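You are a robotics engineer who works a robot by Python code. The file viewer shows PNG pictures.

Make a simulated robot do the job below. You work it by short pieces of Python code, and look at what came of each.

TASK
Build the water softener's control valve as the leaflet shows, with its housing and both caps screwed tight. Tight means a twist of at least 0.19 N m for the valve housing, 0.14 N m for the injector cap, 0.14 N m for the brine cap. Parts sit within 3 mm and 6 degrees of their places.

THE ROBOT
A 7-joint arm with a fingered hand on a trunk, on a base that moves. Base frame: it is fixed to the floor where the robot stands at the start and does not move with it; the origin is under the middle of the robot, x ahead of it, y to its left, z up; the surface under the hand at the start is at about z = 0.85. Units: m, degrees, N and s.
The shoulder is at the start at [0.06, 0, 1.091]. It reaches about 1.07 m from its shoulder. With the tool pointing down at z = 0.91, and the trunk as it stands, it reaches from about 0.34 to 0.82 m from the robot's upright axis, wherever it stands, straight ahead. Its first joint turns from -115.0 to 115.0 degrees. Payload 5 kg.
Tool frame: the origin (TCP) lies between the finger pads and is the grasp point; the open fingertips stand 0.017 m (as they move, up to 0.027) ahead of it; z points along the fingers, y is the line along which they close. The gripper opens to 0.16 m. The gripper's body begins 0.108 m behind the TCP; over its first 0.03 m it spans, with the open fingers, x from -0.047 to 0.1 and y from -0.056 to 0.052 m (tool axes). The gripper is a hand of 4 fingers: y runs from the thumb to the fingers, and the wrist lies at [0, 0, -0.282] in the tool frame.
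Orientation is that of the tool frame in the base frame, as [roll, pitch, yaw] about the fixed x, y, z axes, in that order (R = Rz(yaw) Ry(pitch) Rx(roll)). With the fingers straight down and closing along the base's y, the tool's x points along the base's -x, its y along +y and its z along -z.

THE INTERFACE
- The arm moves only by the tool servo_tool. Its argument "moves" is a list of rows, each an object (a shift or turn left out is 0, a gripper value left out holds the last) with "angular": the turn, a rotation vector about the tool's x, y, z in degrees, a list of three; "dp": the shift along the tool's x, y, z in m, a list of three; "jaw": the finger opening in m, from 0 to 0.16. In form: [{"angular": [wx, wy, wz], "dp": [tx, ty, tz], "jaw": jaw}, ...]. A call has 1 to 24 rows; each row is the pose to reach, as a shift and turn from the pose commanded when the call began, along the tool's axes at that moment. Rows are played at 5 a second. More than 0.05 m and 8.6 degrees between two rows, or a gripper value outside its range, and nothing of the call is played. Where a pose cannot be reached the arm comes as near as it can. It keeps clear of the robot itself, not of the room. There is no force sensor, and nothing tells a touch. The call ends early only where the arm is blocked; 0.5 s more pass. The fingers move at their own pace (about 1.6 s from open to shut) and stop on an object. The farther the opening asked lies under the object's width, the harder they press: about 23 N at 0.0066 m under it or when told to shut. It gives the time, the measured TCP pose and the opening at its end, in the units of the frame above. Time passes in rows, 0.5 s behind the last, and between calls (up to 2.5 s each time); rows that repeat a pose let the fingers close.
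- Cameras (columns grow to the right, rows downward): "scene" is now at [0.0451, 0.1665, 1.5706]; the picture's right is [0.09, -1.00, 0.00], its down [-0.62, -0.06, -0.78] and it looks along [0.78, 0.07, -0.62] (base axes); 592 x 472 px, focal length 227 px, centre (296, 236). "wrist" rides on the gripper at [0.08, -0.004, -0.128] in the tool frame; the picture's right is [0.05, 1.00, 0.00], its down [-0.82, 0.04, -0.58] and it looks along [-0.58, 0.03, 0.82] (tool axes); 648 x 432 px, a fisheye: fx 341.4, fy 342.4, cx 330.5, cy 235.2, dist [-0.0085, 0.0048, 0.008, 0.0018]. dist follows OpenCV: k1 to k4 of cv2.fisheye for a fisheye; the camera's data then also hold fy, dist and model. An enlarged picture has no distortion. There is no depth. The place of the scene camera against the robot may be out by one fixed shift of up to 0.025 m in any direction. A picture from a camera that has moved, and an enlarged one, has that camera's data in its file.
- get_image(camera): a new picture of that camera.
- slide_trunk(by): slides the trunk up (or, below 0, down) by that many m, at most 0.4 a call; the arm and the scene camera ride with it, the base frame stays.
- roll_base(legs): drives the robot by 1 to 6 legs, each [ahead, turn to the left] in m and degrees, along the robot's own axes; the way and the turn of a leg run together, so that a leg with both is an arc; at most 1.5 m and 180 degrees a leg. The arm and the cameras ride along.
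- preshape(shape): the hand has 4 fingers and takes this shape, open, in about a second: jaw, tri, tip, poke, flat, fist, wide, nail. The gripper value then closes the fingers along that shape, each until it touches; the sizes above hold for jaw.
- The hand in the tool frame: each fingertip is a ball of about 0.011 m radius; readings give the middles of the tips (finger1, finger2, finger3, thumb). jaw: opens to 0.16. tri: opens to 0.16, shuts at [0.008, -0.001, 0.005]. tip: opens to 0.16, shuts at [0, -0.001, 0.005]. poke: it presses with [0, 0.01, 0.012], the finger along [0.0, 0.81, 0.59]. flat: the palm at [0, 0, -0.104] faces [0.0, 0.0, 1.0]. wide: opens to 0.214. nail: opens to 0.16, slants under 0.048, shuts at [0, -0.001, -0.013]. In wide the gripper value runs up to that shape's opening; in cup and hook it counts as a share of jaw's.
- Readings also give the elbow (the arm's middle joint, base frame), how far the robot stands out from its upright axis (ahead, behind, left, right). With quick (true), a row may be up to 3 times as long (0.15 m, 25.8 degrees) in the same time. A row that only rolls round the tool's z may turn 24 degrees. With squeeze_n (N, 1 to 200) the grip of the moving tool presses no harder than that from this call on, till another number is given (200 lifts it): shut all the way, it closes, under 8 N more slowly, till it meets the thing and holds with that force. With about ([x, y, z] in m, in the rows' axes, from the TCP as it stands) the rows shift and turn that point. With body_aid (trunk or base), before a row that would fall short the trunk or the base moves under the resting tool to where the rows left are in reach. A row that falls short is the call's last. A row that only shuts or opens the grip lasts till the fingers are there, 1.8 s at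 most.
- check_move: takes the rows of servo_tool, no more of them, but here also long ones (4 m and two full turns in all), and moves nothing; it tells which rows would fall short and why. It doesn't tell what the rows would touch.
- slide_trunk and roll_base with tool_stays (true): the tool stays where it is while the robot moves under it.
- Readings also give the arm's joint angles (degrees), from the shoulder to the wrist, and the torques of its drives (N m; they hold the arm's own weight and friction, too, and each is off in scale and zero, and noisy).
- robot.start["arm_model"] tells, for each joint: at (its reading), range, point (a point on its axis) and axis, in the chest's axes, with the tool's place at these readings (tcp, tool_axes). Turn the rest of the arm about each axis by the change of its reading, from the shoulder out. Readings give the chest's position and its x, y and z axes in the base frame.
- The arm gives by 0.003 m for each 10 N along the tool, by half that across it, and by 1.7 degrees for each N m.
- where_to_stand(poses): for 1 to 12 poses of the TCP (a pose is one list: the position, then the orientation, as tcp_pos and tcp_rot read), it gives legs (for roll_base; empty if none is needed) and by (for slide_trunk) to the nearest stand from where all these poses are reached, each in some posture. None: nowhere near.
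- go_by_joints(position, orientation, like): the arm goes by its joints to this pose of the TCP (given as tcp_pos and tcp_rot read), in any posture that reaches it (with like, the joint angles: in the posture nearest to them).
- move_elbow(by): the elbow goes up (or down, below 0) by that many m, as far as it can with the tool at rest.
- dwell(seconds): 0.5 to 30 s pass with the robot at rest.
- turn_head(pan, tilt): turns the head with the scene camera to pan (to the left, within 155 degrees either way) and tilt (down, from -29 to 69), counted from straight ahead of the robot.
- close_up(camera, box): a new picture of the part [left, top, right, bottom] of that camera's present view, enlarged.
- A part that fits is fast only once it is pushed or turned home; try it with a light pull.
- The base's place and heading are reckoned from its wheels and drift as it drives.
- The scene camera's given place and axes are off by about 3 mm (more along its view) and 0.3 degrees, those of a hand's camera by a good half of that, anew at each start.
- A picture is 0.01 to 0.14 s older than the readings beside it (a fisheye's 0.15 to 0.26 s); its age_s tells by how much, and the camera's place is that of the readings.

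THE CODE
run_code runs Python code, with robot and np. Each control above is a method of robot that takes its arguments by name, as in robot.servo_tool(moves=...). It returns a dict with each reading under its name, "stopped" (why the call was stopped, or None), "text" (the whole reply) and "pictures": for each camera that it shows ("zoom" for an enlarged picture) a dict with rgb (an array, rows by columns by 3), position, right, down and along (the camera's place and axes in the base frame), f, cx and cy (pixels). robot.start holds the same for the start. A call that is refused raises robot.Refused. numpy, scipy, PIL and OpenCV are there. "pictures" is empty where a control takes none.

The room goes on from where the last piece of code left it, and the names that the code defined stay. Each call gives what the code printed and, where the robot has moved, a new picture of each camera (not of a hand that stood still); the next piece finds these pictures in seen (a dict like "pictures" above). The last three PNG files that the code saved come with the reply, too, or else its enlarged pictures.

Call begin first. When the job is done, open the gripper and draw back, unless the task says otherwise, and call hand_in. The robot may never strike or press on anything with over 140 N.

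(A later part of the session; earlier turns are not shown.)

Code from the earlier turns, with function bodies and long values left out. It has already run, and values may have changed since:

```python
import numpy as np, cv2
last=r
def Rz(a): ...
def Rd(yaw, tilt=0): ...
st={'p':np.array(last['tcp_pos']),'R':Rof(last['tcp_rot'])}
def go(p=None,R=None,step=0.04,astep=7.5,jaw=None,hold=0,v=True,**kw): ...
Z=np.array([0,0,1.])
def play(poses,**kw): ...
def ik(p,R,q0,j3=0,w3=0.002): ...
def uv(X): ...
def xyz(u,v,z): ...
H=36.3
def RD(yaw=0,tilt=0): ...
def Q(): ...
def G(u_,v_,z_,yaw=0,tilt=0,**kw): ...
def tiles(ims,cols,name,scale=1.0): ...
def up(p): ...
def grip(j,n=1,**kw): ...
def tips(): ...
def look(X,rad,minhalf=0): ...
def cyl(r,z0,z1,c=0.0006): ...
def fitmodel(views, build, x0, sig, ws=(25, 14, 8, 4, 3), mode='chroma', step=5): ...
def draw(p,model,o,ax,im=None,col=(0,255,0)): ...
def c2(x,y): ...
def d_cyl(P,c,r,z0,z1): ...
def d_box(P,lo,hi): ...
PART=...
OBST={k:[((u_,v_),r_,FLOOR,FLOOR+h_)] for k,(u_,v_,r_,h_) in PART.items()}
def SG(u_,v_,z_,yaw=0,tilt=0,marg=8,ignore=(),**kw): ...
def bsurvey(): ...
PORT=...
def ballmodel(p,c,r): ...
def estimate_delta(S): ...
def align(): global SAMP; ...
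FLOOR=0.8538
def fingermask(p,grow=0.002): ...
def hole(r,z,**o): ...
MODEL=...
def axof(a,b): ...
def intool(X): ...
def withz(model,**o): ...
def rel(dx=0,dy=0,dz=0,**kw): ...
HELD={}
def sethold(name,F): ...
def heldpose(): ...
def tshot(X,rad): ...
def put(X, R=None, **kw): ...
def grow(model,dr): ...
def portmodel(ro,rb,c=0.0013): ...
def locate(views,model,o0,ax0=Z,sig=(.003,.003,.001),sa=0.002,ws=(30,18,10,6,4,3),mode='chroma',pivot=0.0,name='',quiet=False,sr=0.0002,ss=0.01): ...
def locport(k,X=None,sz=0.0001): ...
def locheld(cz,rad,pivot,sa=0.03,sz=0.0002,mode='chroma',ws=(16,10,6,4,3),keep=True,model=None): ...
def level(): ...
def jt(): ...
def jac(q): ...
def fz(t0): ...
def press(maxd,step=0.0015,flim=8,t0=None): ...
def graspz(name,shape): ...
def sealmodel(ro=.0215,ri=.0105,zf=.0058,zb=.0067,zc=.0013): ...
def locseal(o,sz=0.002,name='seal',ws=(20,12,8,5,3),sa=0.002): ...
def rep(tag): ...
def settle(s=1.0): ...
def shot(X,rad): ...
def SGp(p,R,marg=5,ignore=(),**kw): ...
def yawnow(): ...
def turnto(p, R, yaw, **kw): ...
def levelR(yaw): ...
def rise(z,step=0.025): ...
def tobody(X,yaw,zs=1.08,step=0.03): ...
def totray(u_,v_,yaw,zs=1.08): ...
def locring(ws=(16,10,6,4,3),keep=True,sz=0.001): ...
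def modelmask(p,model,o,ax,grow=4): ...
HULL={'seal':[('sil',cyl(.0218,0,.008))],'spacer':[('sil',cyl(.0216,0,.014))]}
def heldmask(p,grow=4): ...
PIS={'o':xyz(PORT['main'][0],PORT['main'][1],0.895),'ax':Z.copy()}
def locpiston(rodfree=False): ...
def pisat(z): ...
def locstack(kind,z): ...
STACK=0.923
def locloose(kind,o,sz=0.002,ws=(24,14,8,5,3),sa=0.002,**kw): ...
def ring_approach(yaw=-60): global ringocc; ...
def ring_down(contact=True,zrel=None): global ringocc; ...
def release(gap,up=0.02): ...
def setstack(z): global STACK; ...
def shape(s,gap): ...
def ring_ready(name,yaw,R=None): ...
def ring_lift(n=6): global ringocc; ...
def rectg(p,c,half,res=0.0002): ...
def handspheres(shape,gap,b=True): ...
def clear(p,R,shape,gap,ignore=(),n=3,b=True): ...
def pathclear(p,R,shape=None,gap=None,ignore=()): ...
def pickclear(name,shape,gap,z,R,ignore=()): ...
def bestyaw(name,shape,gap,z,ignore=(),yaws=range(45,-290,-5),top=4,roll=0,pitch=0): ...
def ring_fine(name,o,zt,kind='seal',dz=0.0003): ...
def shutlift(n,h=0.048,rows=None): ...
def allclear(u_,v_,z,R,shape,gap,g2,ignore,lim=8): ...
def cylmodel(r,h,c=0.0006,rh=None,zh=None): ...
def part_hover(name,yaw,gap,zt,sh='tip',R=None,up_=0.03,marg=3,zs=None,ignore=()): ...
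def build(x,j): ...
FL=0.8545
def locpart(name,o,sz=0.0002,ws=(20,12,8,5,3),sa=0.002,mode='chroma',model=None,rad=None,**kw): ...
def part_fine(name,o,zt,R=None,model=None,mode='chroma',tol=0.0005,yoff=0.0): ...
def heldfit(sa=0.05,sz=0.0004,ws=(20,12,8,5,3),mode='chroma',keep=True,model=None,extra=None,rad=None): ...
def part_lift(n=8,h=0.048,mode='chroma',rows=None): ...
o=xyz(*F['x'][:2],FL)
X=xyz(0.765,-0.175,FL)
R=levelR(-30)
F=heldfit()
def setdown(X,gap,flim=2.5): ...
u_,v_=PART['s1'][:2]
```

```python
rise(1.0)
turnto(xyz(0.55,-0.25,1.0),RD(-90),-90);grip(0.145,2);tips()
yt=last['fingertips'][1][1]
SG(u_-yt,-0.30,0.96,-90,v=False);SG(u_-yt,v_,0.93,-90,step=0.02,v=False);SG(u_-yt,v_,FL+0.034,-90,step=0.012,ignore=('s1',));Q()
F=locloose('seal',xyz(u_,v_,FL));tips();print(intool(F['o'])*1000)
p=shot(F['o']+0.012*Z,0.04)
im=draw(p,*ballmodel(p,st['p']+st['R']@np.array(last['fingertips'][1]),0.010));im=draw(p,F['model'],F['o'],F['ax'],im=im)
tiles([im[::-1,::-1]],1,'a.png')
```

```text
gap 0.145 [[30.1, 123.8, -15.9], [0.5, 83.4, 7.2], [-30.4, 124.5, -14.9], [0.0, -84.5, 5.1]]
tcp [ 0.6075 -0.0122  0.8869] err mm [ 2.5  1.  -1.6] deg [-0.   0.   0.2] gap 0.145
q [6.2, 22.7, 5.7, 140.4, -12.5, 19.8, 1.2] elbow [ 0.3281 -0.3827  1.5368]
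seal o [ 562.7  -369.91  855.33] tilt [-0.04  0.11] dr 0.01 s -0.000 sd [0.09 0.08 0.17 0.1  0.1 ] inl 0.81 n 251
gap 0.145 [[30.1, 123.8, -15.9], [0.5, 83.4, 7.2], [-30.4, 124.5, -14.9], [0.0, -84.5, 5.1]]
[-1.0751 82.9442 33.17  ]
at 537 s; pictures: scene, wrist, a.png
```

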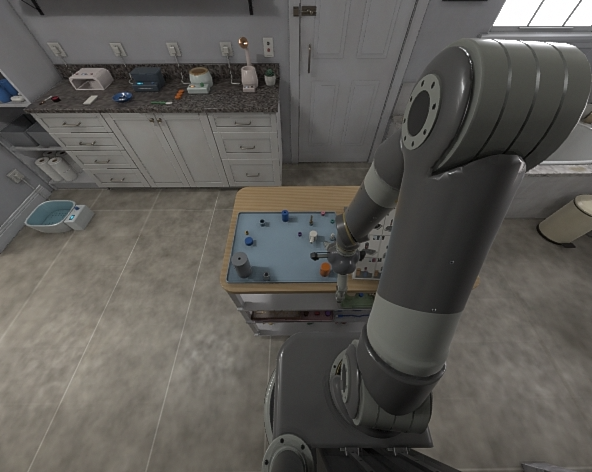

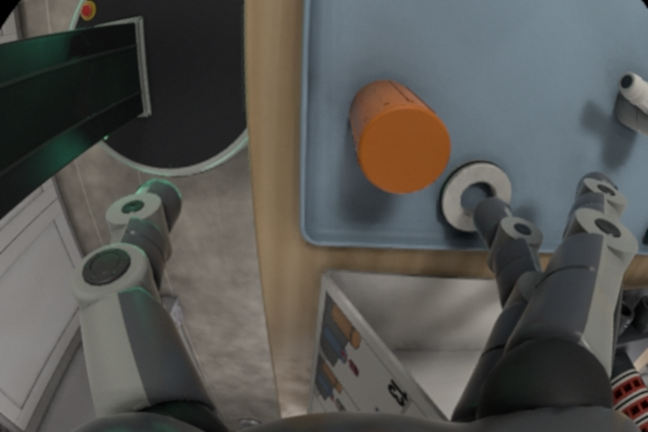

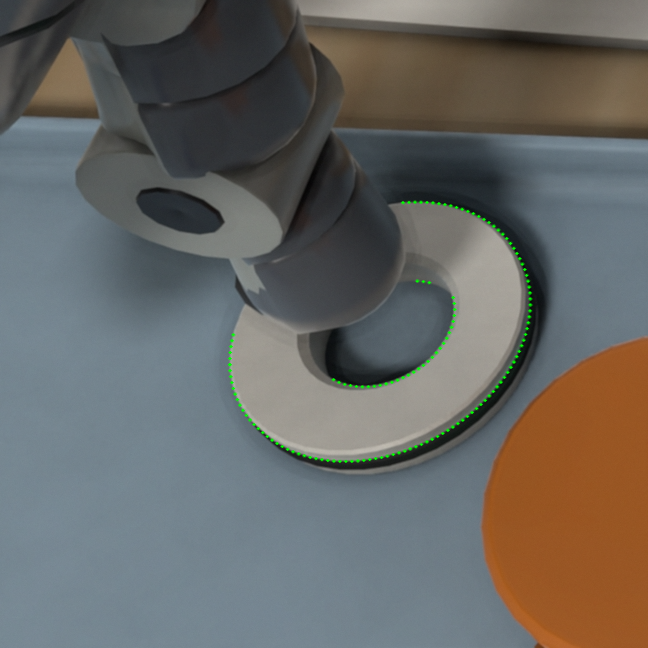

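```python
o=uv(F['o']);uu=o[0]-yt-0.001
G(uu,o[1],o[2]+0.026,-90,step=0.004,v=False);settle();t0=jt()
press(0.0055,step=0.0011,flim=1.8,t0=t0)
zz_=st['p'][2]
G(uu-0.003,o[1]+0.03,zz_,-90,step=0.005,hold=1)
F=locloose('seal',xyz(o[0]-0.004,o[1]+0.028,FL),ws=(40,24,14,8,5,3));print(intool(F['o'])*1000)
tiles(F['vis'],1,'a.png')
```

```text
down 1.1  zerr -0.7  F -2.3 gap 0.145
down 2.2  zerr -1.4  F -0.8 gap 0.145
down 3.3  zerr -0.0  F -2.1 gap 0.145
down 4.4  zerr -0.3  F -1.3 gap 0.145
down 5.5  zerr -0.0  F -2.2 gap 0.145
tcp [0.5842 0.0076 0.8737] err mm [-0.1  0.2 -2.1] deg [ 0.  -0.2  0.1] gap 0.145
seal o [ 558.86 -341.33  856.43] tilt [-0.02  0.09] dr -0.00 s 0.000 sd [0.15 0.13 0.27 0.11 0.11] inl 0.70 n 172
[-1.4138 83.5572 19.3953]
at 544 s; pictures: scene, wrist, a.png
```

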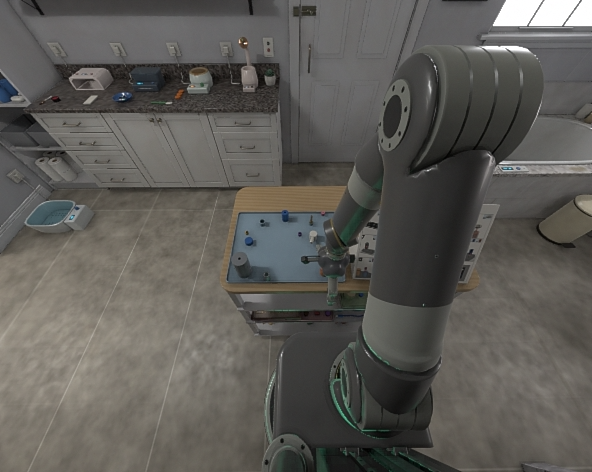

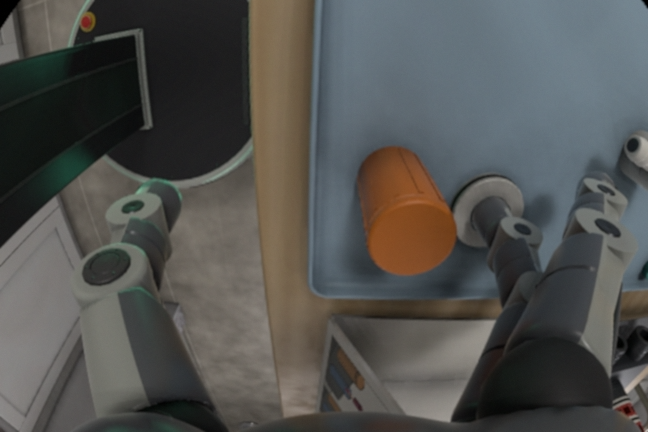

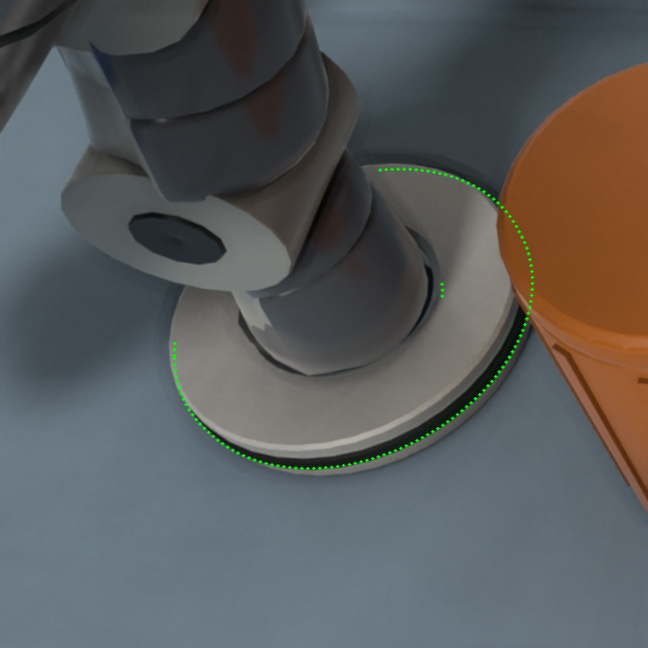

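```python
for (a_,b_) in ((uu-0.006,-0.32),(uu-0.006,-0.235),(uu+0.02,-0.205)):
    SG(a_,b_,zz_,-90,marg=5,ignore=('s1',),step=0.009,v=False)
go(st['p']+0.025*Z,step=0.005,v=False)
F=locloose('seal',xyz(uu+0.02+yt,-0.206,FL),ws=(40,24,14,8,5,3))
o=uv(F['o']);PART['s1']=(o[0],o[1],.0214,.008);OBST['s1']=[((o[0],o[1]),.0214,FLOOR,FLOOR+.008)]
print(bestyaw('s1','nail',0.048,FLOOR-.0012))
tiles(F['vis'],1,'a.png');rise(1.0)
```

```text
seal o [ 582.71 -206.72  855.27] tilt [-0.06  0.09] dr 0.01 s -0.000 sd [0.09 0.08 0.16 0.09 0.09] inl 0.85 n 301
[(41.3, -50, 'orange', 'th'), (37.3, -20, 'orange', 'th'), (20.8, 5, 'barb', 'th'), (7.9, -75, 'purple', 'f3b')]
at 553 s; pictures: scene, wrist, a.png
```

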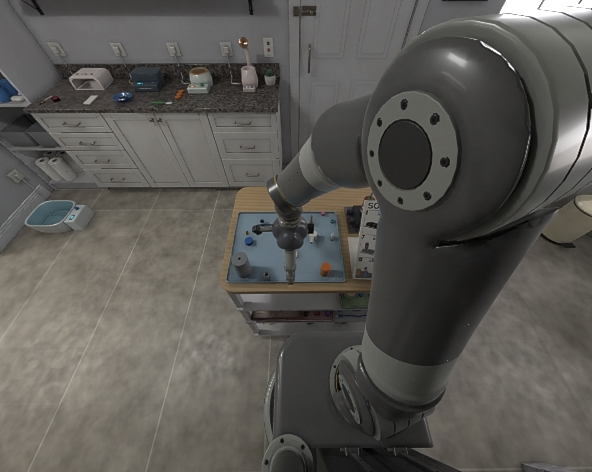

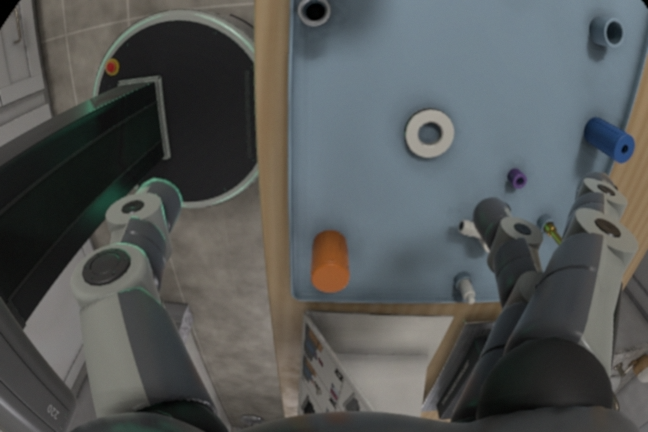

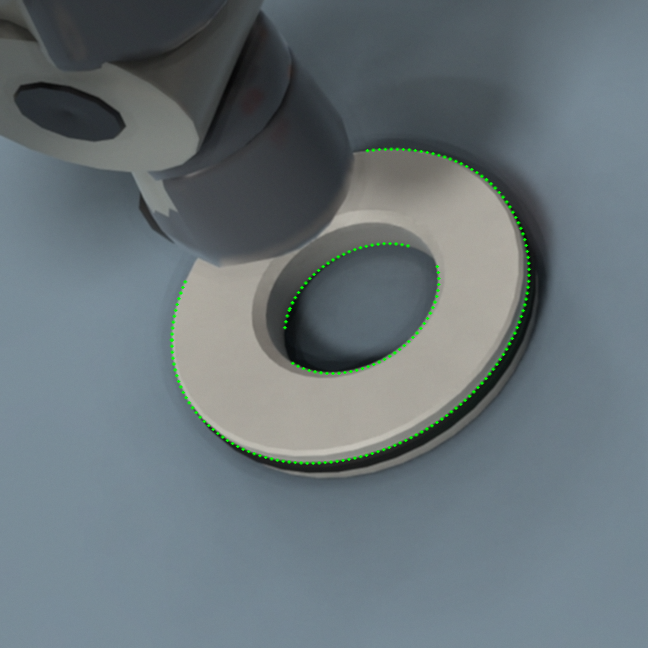

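```python
u_,v_=PART['s1'][:2]
turnto(xyz(u_,v_,1.0),RD(-50),-50);shape('nail',0.048)
SG(u_,v_,FLOOR+0.02,-50,ignore=('s1',),step=0.03,v=False)
F=locloose('seal',xyz(u_,v_,FL))
F=ring_fine('s1',F['o'],-0.002,dz=0.002)
ring_lift(8)
```

```text
seal o [ 582.29 -206.42  854.21] tilt [-0.11  0.04] dr 0.01 s -0.000 sd [0.05 0.05 0.12 0.09 0.09] inl 0.92 n 390
seal o [ 582.17 -206.59  855.07] tilt [-0.15  0.06] dr 0.01 s -0.000 sd [0.05 0.06 0.11 0.09 0.09] inl 0.91 n 385
[-0.0483 -0.198  -0.8607]
seal o [ 581.74 -207.03  852.7 ] tilt [-0.1   0.08] dr 0.01 s -0.000 sd [0.05 0.06 0.11 0.09 0.09] inl 0.90 n 375
ready [-0.1138 -0.8059 -1.6251] F 7.063020742175055
gap 0.0479 [[30.1, 123.8, -15.9], [0.0, 34.3, -12.0], [-29.6, 123.4, -12.1], [-0.4, -37.4, -13.1]]
gap 0.0091 [[30.1, 123.8, -15.9], [-0.4, 11.9, -12.8], [-29.9, 119.8, -10.6], [0.7, -18.6, -13.1]]
seal o [ 581.22 -205.86  892.96] tilt [-3.09  2.7 ] dr 0.00 s 0.000 sd [0.23 0.29 0.66 1.77 1.86] inl 0.35 n 75
[ 4.0485 -0.6291] [ 1.1115 -0.455   4.1115]
at 568 s; pictures: scene, wrist, a.png, b.png
```

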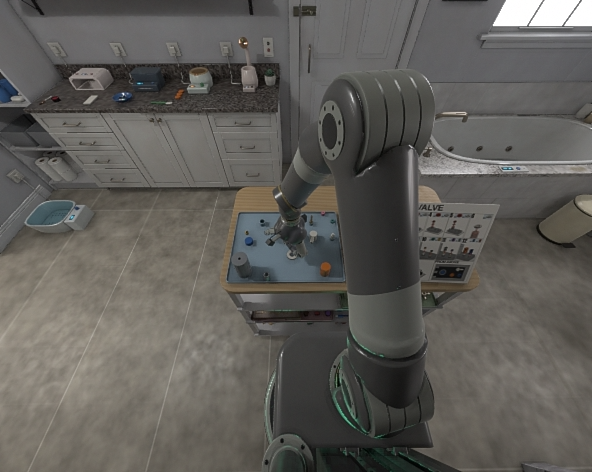

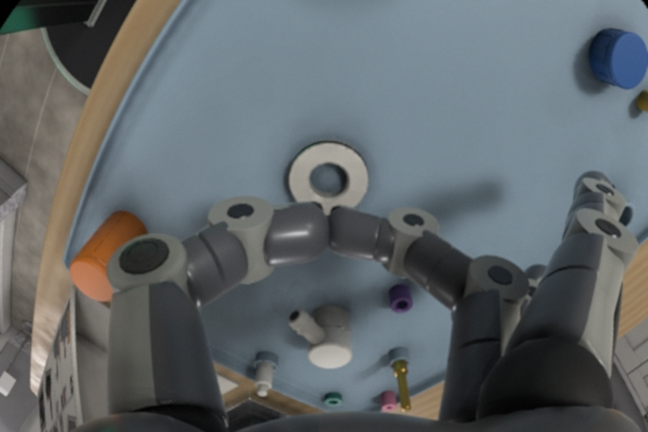

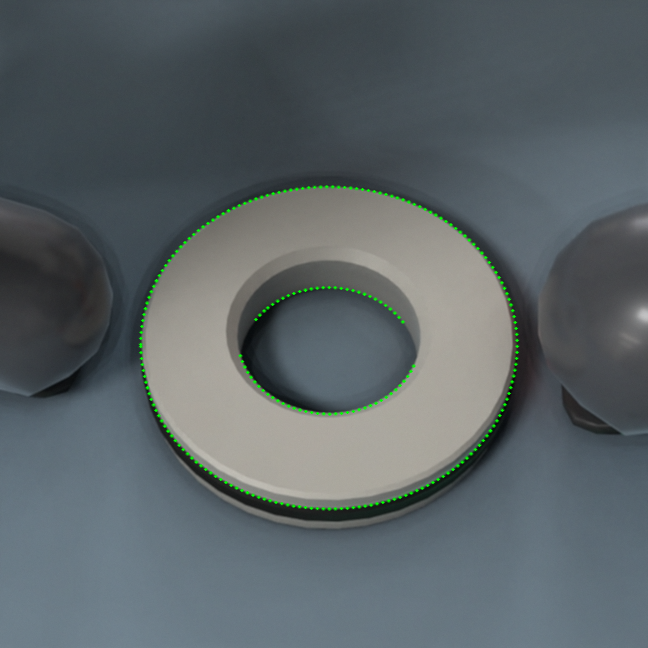

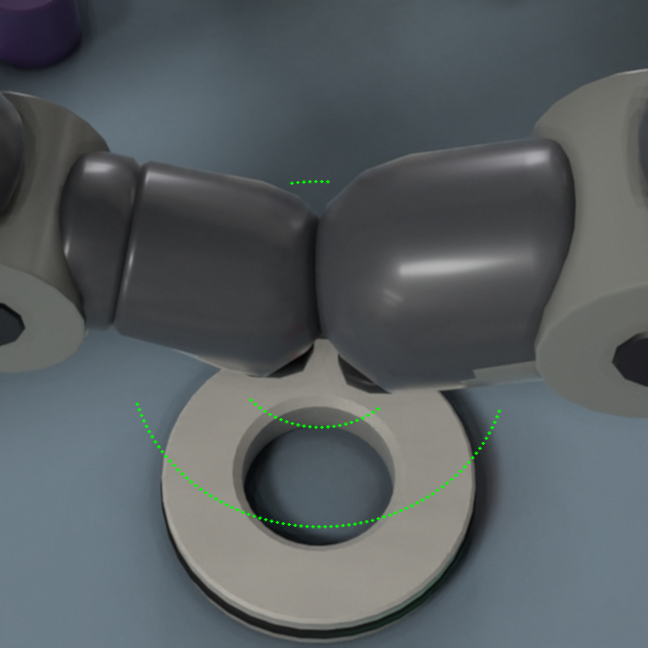

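```python
HELD.clear();grip(0.048,2)
F=locloose('seal',xyz(u_,v_,FL),ws=(40,24,14,8,5,3))
F=ring_fine('s1',F['o'],-0.002,dz=0.0005)
t0=jt();grip(0.0,2,squeeze_n=5);tips();print(fz(t0))
p=look(F['o']+0.005*Z,0.04);p['mask']=fingermask(p)
F2=locate(p,MODEL['seal'],F['o'],sig=(.002,.002,.003),sa=0.05,ss=0.0001,sr=0.00001,ws=(20,12,8,5,3),name='seal');print(intool(F2['o'])*1000)
tiles(F2['vis'],1,'b.png',1.4)
```

```text
seal o [ 582.21 -206.96  855.19] tilt [-0.08  0.05] dr 0.01 s -0.000 sd [0.05 0.05 0.13 0.1  0.1 ] inl 0.92 n 396
seal o [ 582.02 -206.64  854.53] tilt [-0.15  0.05] dr 0.01 s -0.000 sd [0.05 0.06 0.11 0.09 0.09] inl 0.92 n 383
[0.3705 0.0598 0.6613]
seal o [ 581.93 -206.89  853.85] tilt [-0.13  0.07] dr 0.01 s -0.000 sd [0.05 0.06 0.11 0.09 0.09] inl 0.91 n 379
ready [ 0.2371 -0.1625 -1.8278] F 2.672510845577244
gap 0.0489 [[29.4, 125.3, -14.6], [-0.5, 33.5, -11.1], [-30.3, 124.4, -15.1], [0.5, -37.9, -14.3]]
gap 0.0368 [[30.3, 115.7, -8.1], [0.1, 28.3, -12.9], [-29.9, 116.5, -8.2], [0.0, -31.0, -13.7]]
8.541952381093797
seal o [ 581.92 -206.85  853.89] tilt [-0.78 -0.43] dr 0.01 s -0.000 sd [0.12 0.13 0.25 0.22 0.23] inl 0.87 n 270
[ 0.2726 -0.1459 -1.8629]
at 576 s; pictures: scene, wrist, a.png, b.png
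```

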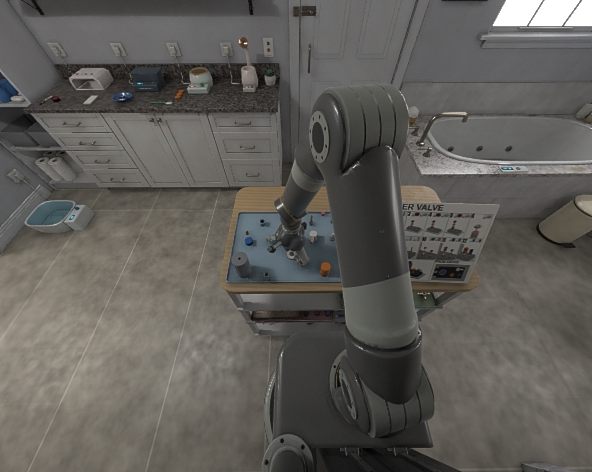

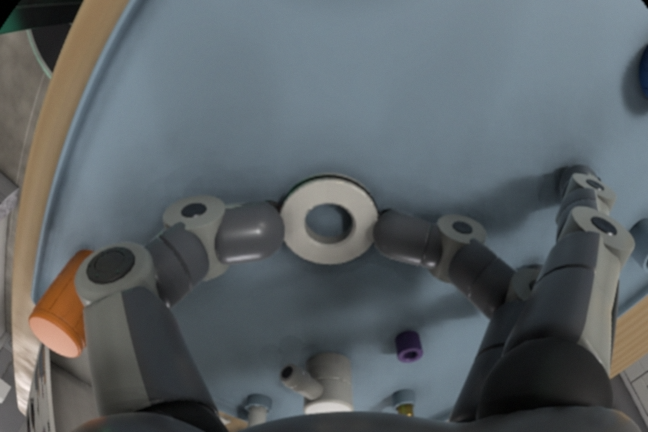

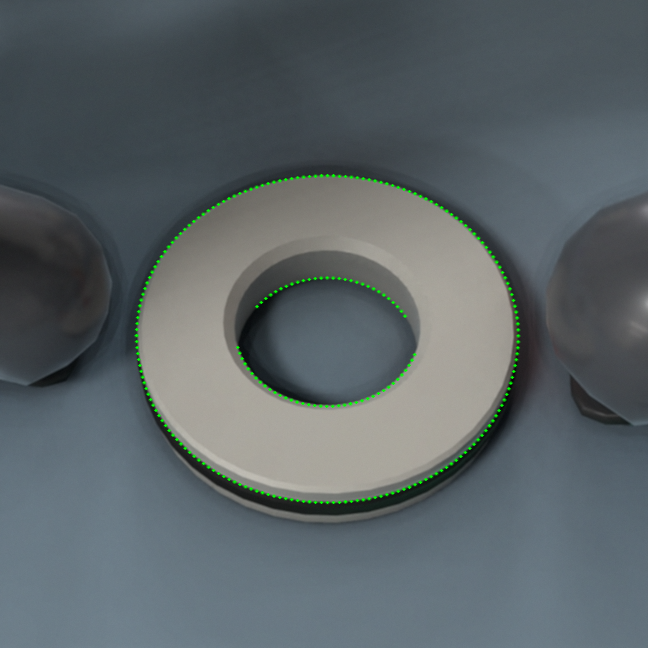

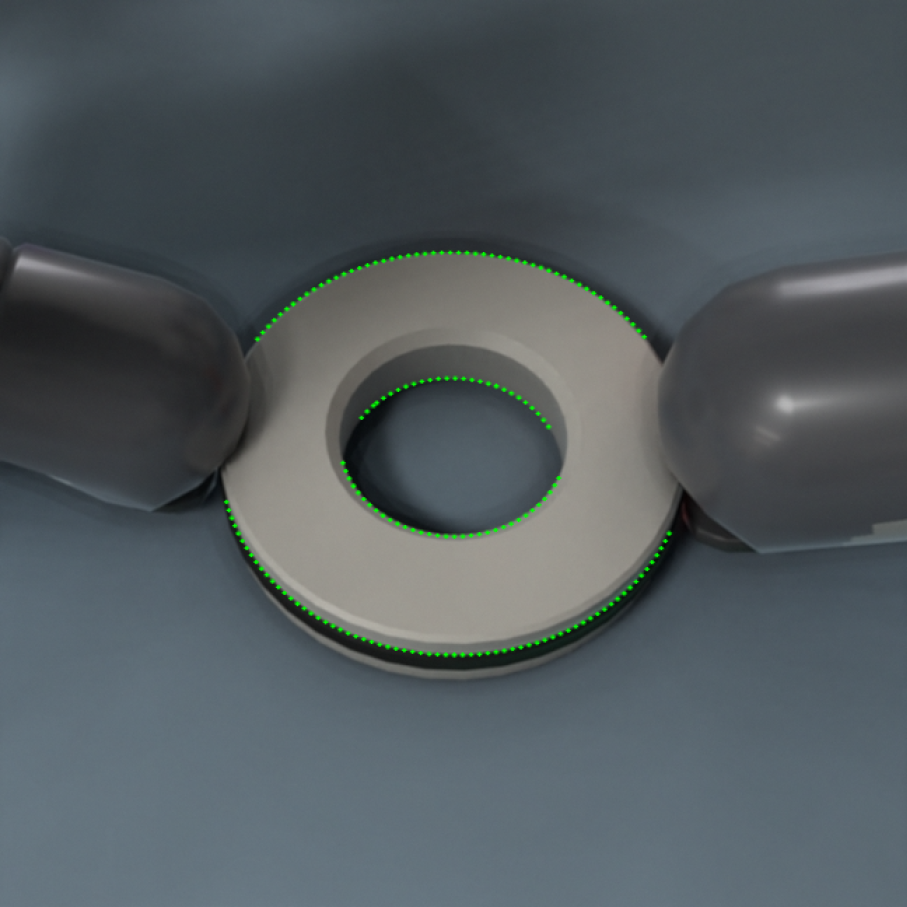

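```python
p0=st['p'].copy()
play([(p0+z*Z,st['R'],0.0) for z in (0.004,0.008,0.014,0.022,0.03)]);tips();settle();tips()
HELD.update(name='seal',o=np.array([0,0,0.0]),ax=np.array([0,-0.08,-1.])/np.hypot(0.08,1),part='s1');ringocc=None
F=locring(ws=(30,20,12,8,5,3),sz=0.002);print(np.degrees(HELD['ax'][:2]),HELD['o']*1000);tiles(F['vis'],1,'b.png')
```

```text
gap 0.0355 [[29.5, 100.8, 2.6], [-0.3, 26.5, -11.6], [-29.4, 101.3, 1.5], [0.0, -31.0, -13.7]]
gap 0.0355 [[29.5, 100.8, 2.6], [0.4, 28.0, -10.7], [-29.4, 101.3, 1.5], [0.0, -31.0, -13.7]]
seal o [ 581.96 -207.43  882.67] tilt [-3.84 -2.81] dr 0.02 s -0.000 sd [0.09 0.09 0.2  0.19 0.18] inl 0.93 n 312
[ 0.3161 -4.7347] [-0.1982 -0.4949 -0.6391]
at 579 s; pictures: scene, wrist, b.png
```

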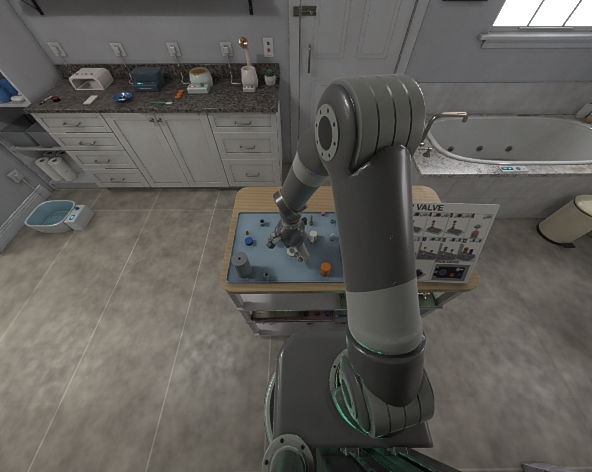

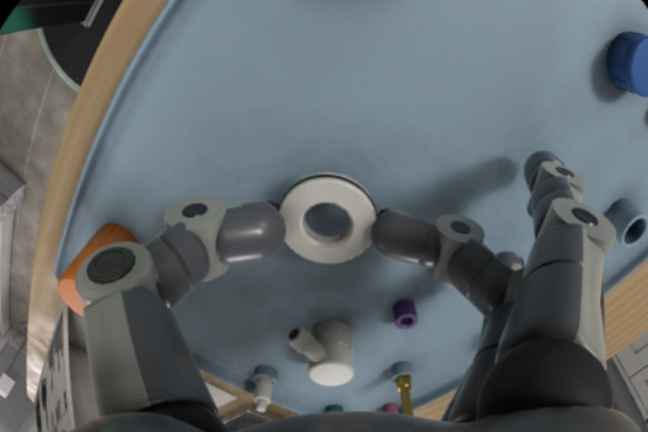

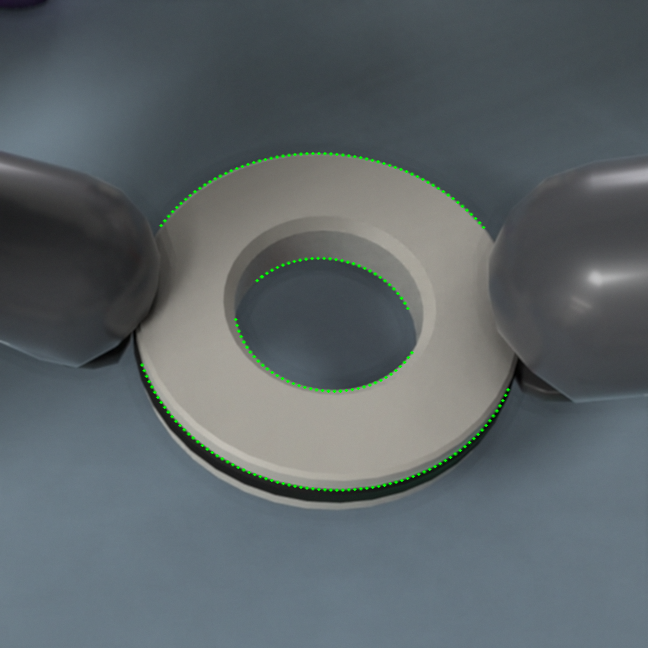

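```python
OBST.pop('s1',None)
def locpiston(rodfree=False):
    settle();p=look(PIS['o']+0.095*PIS['ax'],0.045);m=heldmask(p) if HELD else False
    if rodfree: m=m&~modelmask(p,[('sil',cyl(.0045,.108,.127))],PIS['o'],PIS['ax'],8)
    p['mask']=fingermask(p)|m
    F=locate(p,withz(MODEL['piston'],zmin=min(STACK-0.895+0.018,0.092)),PIS['o'],PIS['ax'],sig=(.0005,.0005,.0002),sa=0.01,pivot=0.012,name='piston',ws=(20,12,8,5,3))
    PIS.update(o=F['o'],ax=F['ax']);return F
ring_approach()
```

```text
seal o [ 764.09 -515.92 1044.9 ] tilt [0.14 0.24] dr 0.01 s -0.000 sd [0.06 0.11 0.2  0.18 0.19] inl 0.82 n 311
piston o [ 764.37 -514.74  895.03] tilt [ 0.06 -0.44] dr 0.08 s 0.002 sd [0.42 0.43 0.2  0.31 0.34] inl 0.95 n 22
seal o [ 764.46 -515.56  992.97] tilt [0.12 0.29] dr 0.01 s -0.000 sd [0.06 0.12 0.22 0.2  0.22] inl 0.82 n 252
piston o [ 764.59 -515.04  895.08] tilt [ 0.09 -0.92] dr 0.15 s 0.004 sd [0.38 0.37 0.2  0.22 0.23] inl 0.69 n 59
offset [-0.2934  1.0502  0.    ] tilt [0.121 0.293]
seal o [ 764.68 -516.38  992.04] tilt [ 0.02 -0.05] dr 0.01 s -0.000 sd [0.06 0.12 0.22 0.2  0.22] inl 0.82 n 261
piston o [ 764.43 -515.04  895.08] tilt [-0.23 -1.11] dr 0.18 s 0.001 sd [0.39 0.41 0.2  0.22 0.24] inl 0.69 n 52
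offset [0.6309 0.5384 0.    ] tilt [ 0.0228 -0.0487]
seal o [ 764.17 -516.81  992.  ] tilt [ 0.   -0.01] dr 0.01 s -0.000 sd [0.06 0.12 0.22 0.2  0.22] inl 0.80 n 260
piston o [ 764.47 -514.8   895.08] tilt [-0.13 -1.23] dr 0.17 s -0.000 sd [0.42 0.43 0.2  0.24 0.24] inl 0.70 n 50
offset [-0.0678  0.0766  0.    ] tilt [ 0.0047 -0.0145]
at 592 s; pictures: scene, wrist, a.png
```

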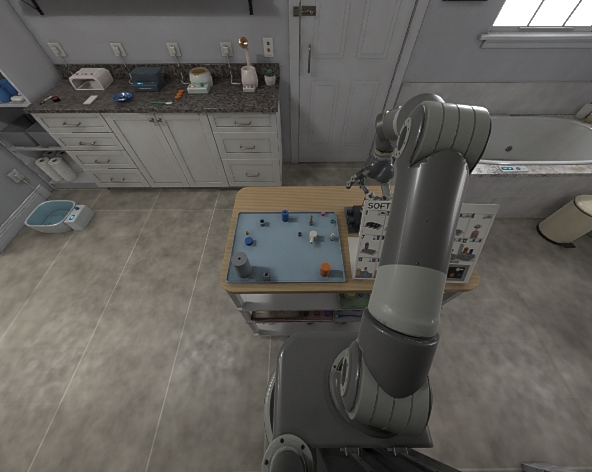

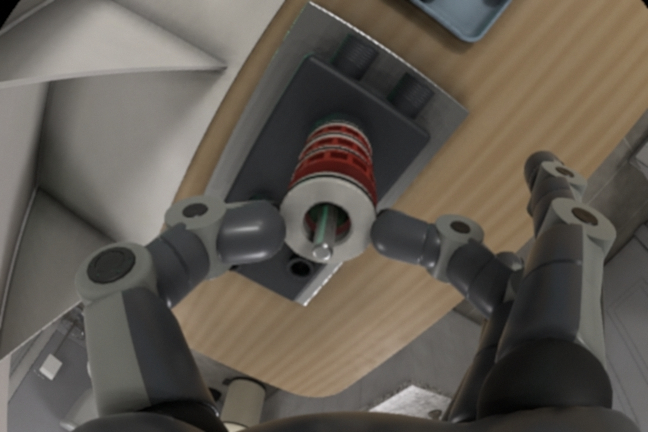

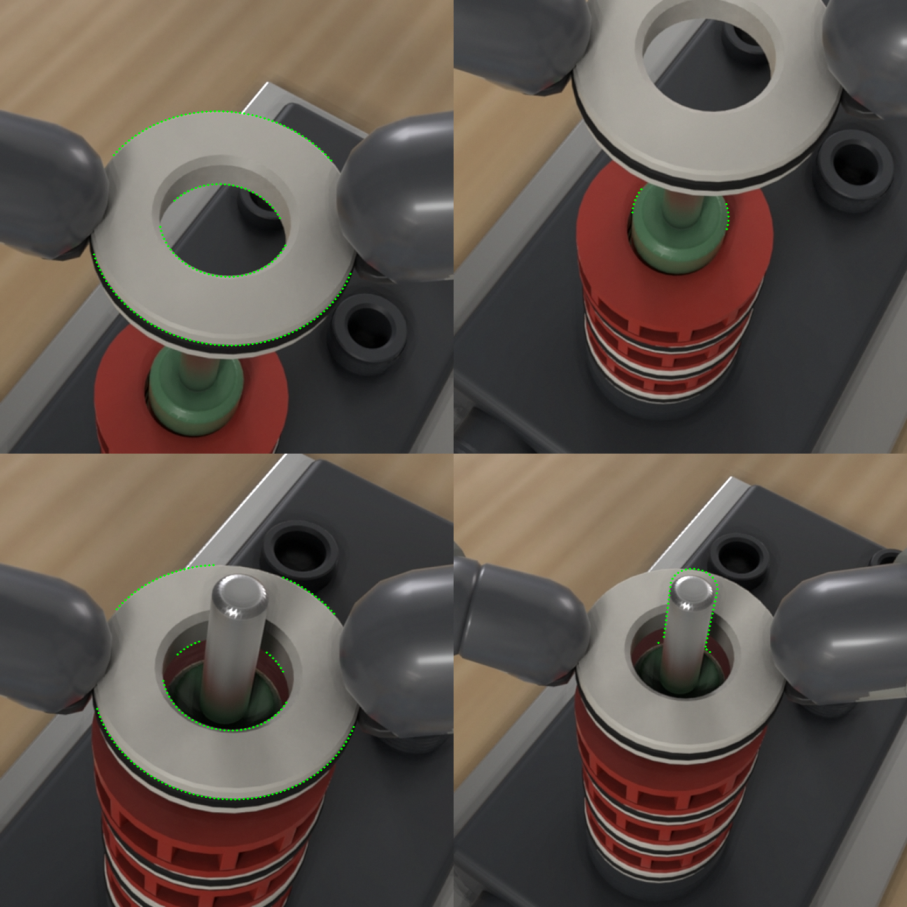

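```python
t0=jt();o,_=heldpose()
put([o[0],o[1],0.987],step=0.002,v=False,hold=1);print(fz(t0))
press(0.010,step=0.001,flim=3.5,t0=t0);f=fz(t0);print('contact',heldpose()[0][2]+f*0.0003)
go(st['p']+0.001*Z,v=False);release(0.048,0.045);setstack(0.989)
go(st['p']+0.03*st['R'][:,0]+0.01*Z,v=False)
p=shot(xyz(*PORT['main'][:2],0.965),0.06)
tiles([up(p)],1,'a.png',1.4)
```

```text
0.32189566766719857
down 1.0  zerr -0.9  F -0.1 gap 0.0354
down 2.0  zerr 0.2  F -0.1 gap 0.0354
down 3.0  zerr 1.3  F -0.1 gap 0.0354
down 4.0  zerr 0.2  F 0.3 gap 0.0354
down 5.0  zerr 0.9  F 2.4 gap 0.0355
down 6.0  zerr 1.7  F 3.3 gap 0.0355
down 7.0  zerr 2.2  F 4.1 gap 0.0356
contact 0.9812235857597734
at 602 s; pictures: scene, wrist, a.png
```

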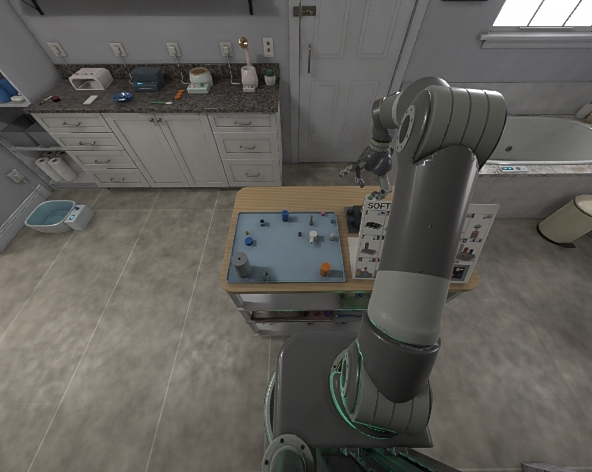

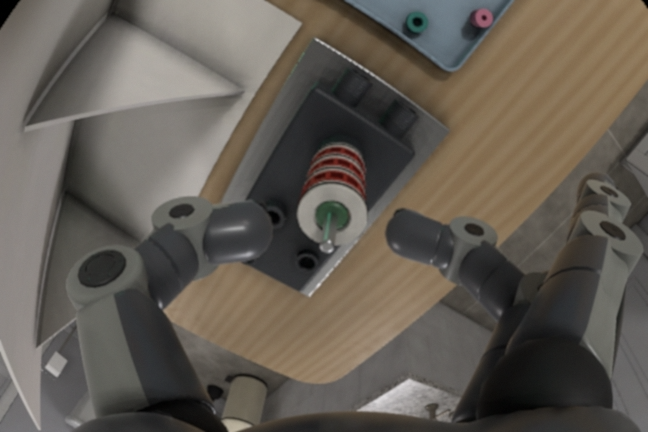

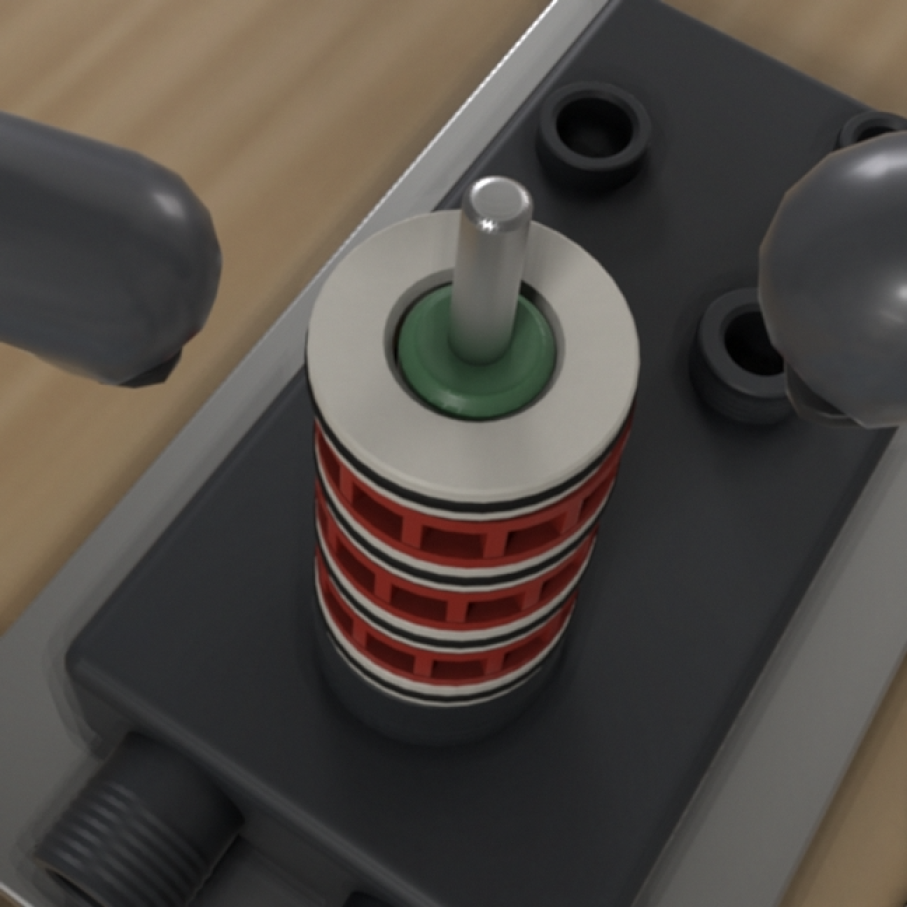

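```python
OBST['piston']=[(PORT['main'][:2],.004,.989,1.021)]
rise(1.08)
part_hover('housing',-30,0.075,0.092,up_=0.02,zs=1.08)
u_,v_,r_,h_=PART['housing']
p=shot(xyz(u_,v_,FL+0.062),0.07)
def hmodel(r,rr,h,rh): return [('sil',[(rr,0.0),(rr,h-0.008),(r,h-0.0005),(r-0.0005,h)],{'mode':'gray'}),('circ',[(rh,h)],{'mode':'gray','pol':1})]
def build(x,j): return hmodel(*x[2:6]),xyz(x[0],x[1],FL),Z
F=fitmodel([p],build,[u_,v_,.027,.0273,.102,.0046],[.003,.003,.0005,.0005,.0005,.0005],ws=(24,14,8,5,3),step=4)
print(np.round(F['x']*1000,2),F['inl'])
tiles([draw(p,*build(F['x'],0))[::-1,::-1]],1,'a.png',1.4)
```

```text
q [-27.8, 28.3, 17.7, 111.7, -25.6, 48.9, -19.6] elbow [ 0.3295 -0.2513  1.5153]
[509.62 -26.76  27.43  27.68 102.24   4.53] 0.8450704225352113
at 613 s; pictures: scene, wrist, a.png
```

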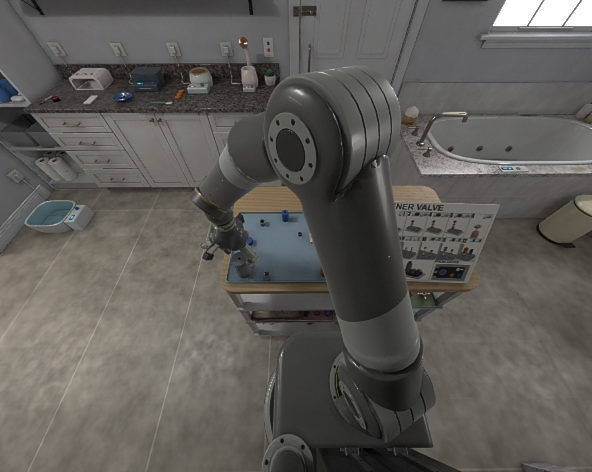

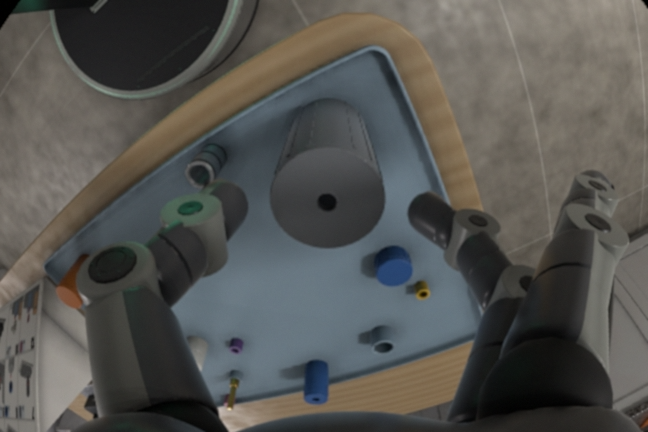

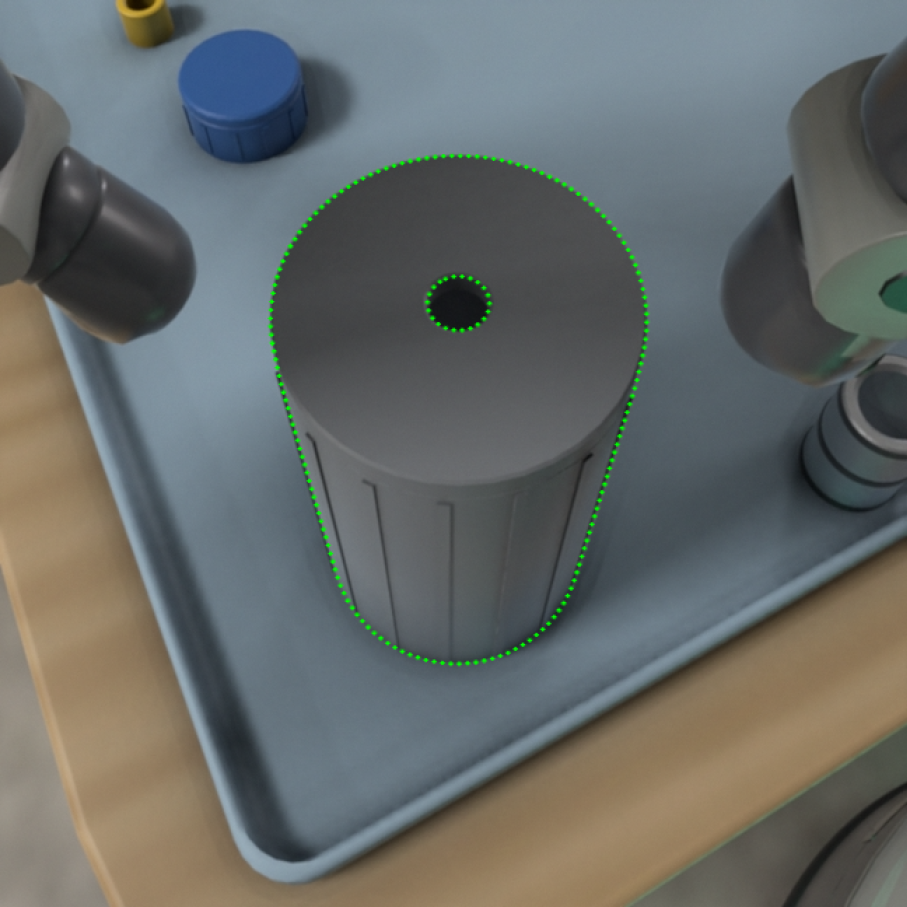

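```python
MODEL['housing']=hmodel(*F['x'][2:6]);HULL['housing']=[('sil',cyl(.028,0,.1022))]
o=xyz(*F['x'][:2],FL);PART['housing']=(F['x'][0],F['x'][1],.0275,.1022)
grip(0.066,2)
F=part_fine('housing',o,0.092,mode='gray')
F=part_lift(14,0.04,mode='gray',rows=3)
```

```text
housing o [509.62 -26.94 854.54] tilt [-0.01 -0.04] dr 0.03 s 0.005 sd [0.11 0.07 0.19 0.07 0.06] inl 0.82 n 283
[-0.089  -0.1535  0.    ]
gap 0.0652 [[30.3, 125.0, -14.4], [-0.1, 43.1, 6.8], [-29.6, 123.8, -15.2], [0.1, -46.2, 5.1]]
gap 0.0492 [[30.3, 98.6, 2.7], [0.2, 35.1, 6.2], [-29.9, 95.1, 3.6], [-0.2, -37.7, 3.7]]
housing o [510.07 -27.09 892.89] tilt [0.04 0.21] dr 0.08 s 0.009 sd [0.21 0.11 0.32 0.1  0.09] inl 0.97 n 232
  in hand tilt [0.07 0.2 ] foot [-0.56 -0.06 91.61]
at 620 s; pictures: scene, wrist, a.png, b.png
```

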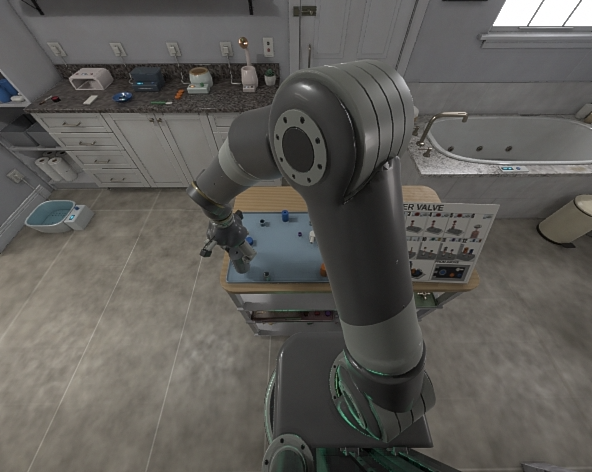

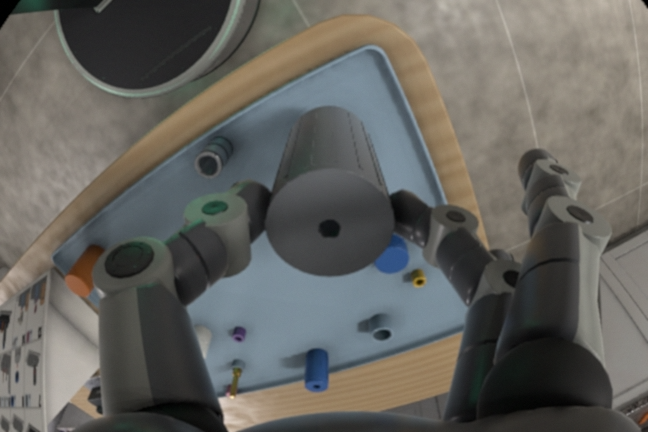

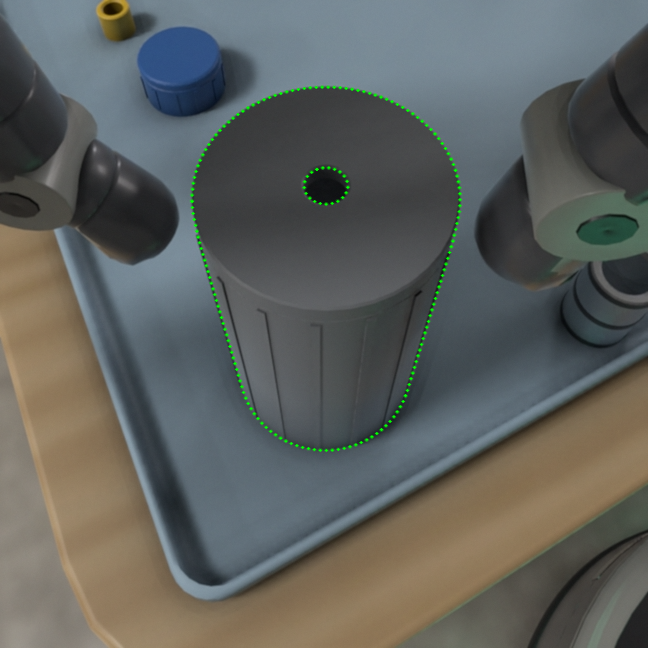

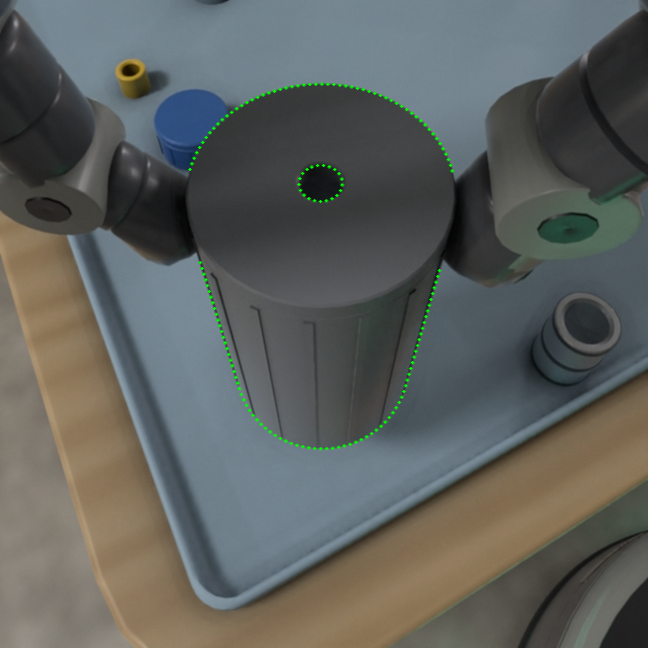

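```python
YW=-15
T=xyz(*PORT['main'][:2],1.035)
side=-RD(YW)[:,0]*0.05
tobody(T+side,YW,zs=1.135)
put(T+side,v=False);Q()
Fh=heldfit(mode='gray',sz=0.0002)
def loctop(ws=(24,14,8,5,3)):
    o=pisat(0.981);p=tshot(o+0.012*Z,0.04)
    rod=[('sil',cyl(.0045,.094,.127))];p['mask']=p['mask']|modelmask(p,rod,PIS['o'],PIS['ax'])
    return locate(p,[('sil',MODEL['seal'][0][1],{'mode':'gray','pol':-1}),MODEL['seal'][1]],o,sig=(.002,.002,.0002),sa=0.005,ws=ws,name='topseal')
Ft=loctop();Fp=locpiston();Fd=locport('drain');Fi=locport('inj')
tiles(Fh['vis']+Ft['vis']+Fp['vis']+Fd['vis']+Fi['vis'],3,'a.png',0.7)
```

```text
q [17.7, 43.8, 7.6, 57.4, -33.5, 94.2, -114.3] elbow [ 0.4298 -0.4468  1.4434]
housing o [ 812.84 -528.12 1035.07] tilt [0.11 0.07] dr 0.08 s 0.008 sd [0.14 0.06 0.19 0.1  0.09] inl 0.92 n 235
  in hand tilt [-0.02  0.29] foot [-0.62 -0.01 91.54]
topseal o [ 763.77 -515.41  981.02] tilt [ 0.   -0.03] dr -0.09 s 0.013 sd [0.04 0.03 0.2  0.28 0.28] inl 0.98 n 296
piston o [ 764.29 -514.5   895.08] tilt [-0.68 -0.37] dr 0.11 s 0.003 sd [0.42 0.42 0.2  0.31 0.3 ] inl 0.95 n 66
drain o [ 796.41 -623.32  902.68] tilt [-0.01  0.02] dr 0.05 s 0.003 sd [0.03 0.04 0.1  0.11 0.11] inl 0.80 n 234
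inj o [ 741.62 -593.38  906.96] tilt [-0.    0.03] dr 0.06 s -0.008 sd [0.02 0.03 0.1  0.11 0.11] inl 0.70 n 270
at 628 s; pictures: scene, wrist, a.png
```

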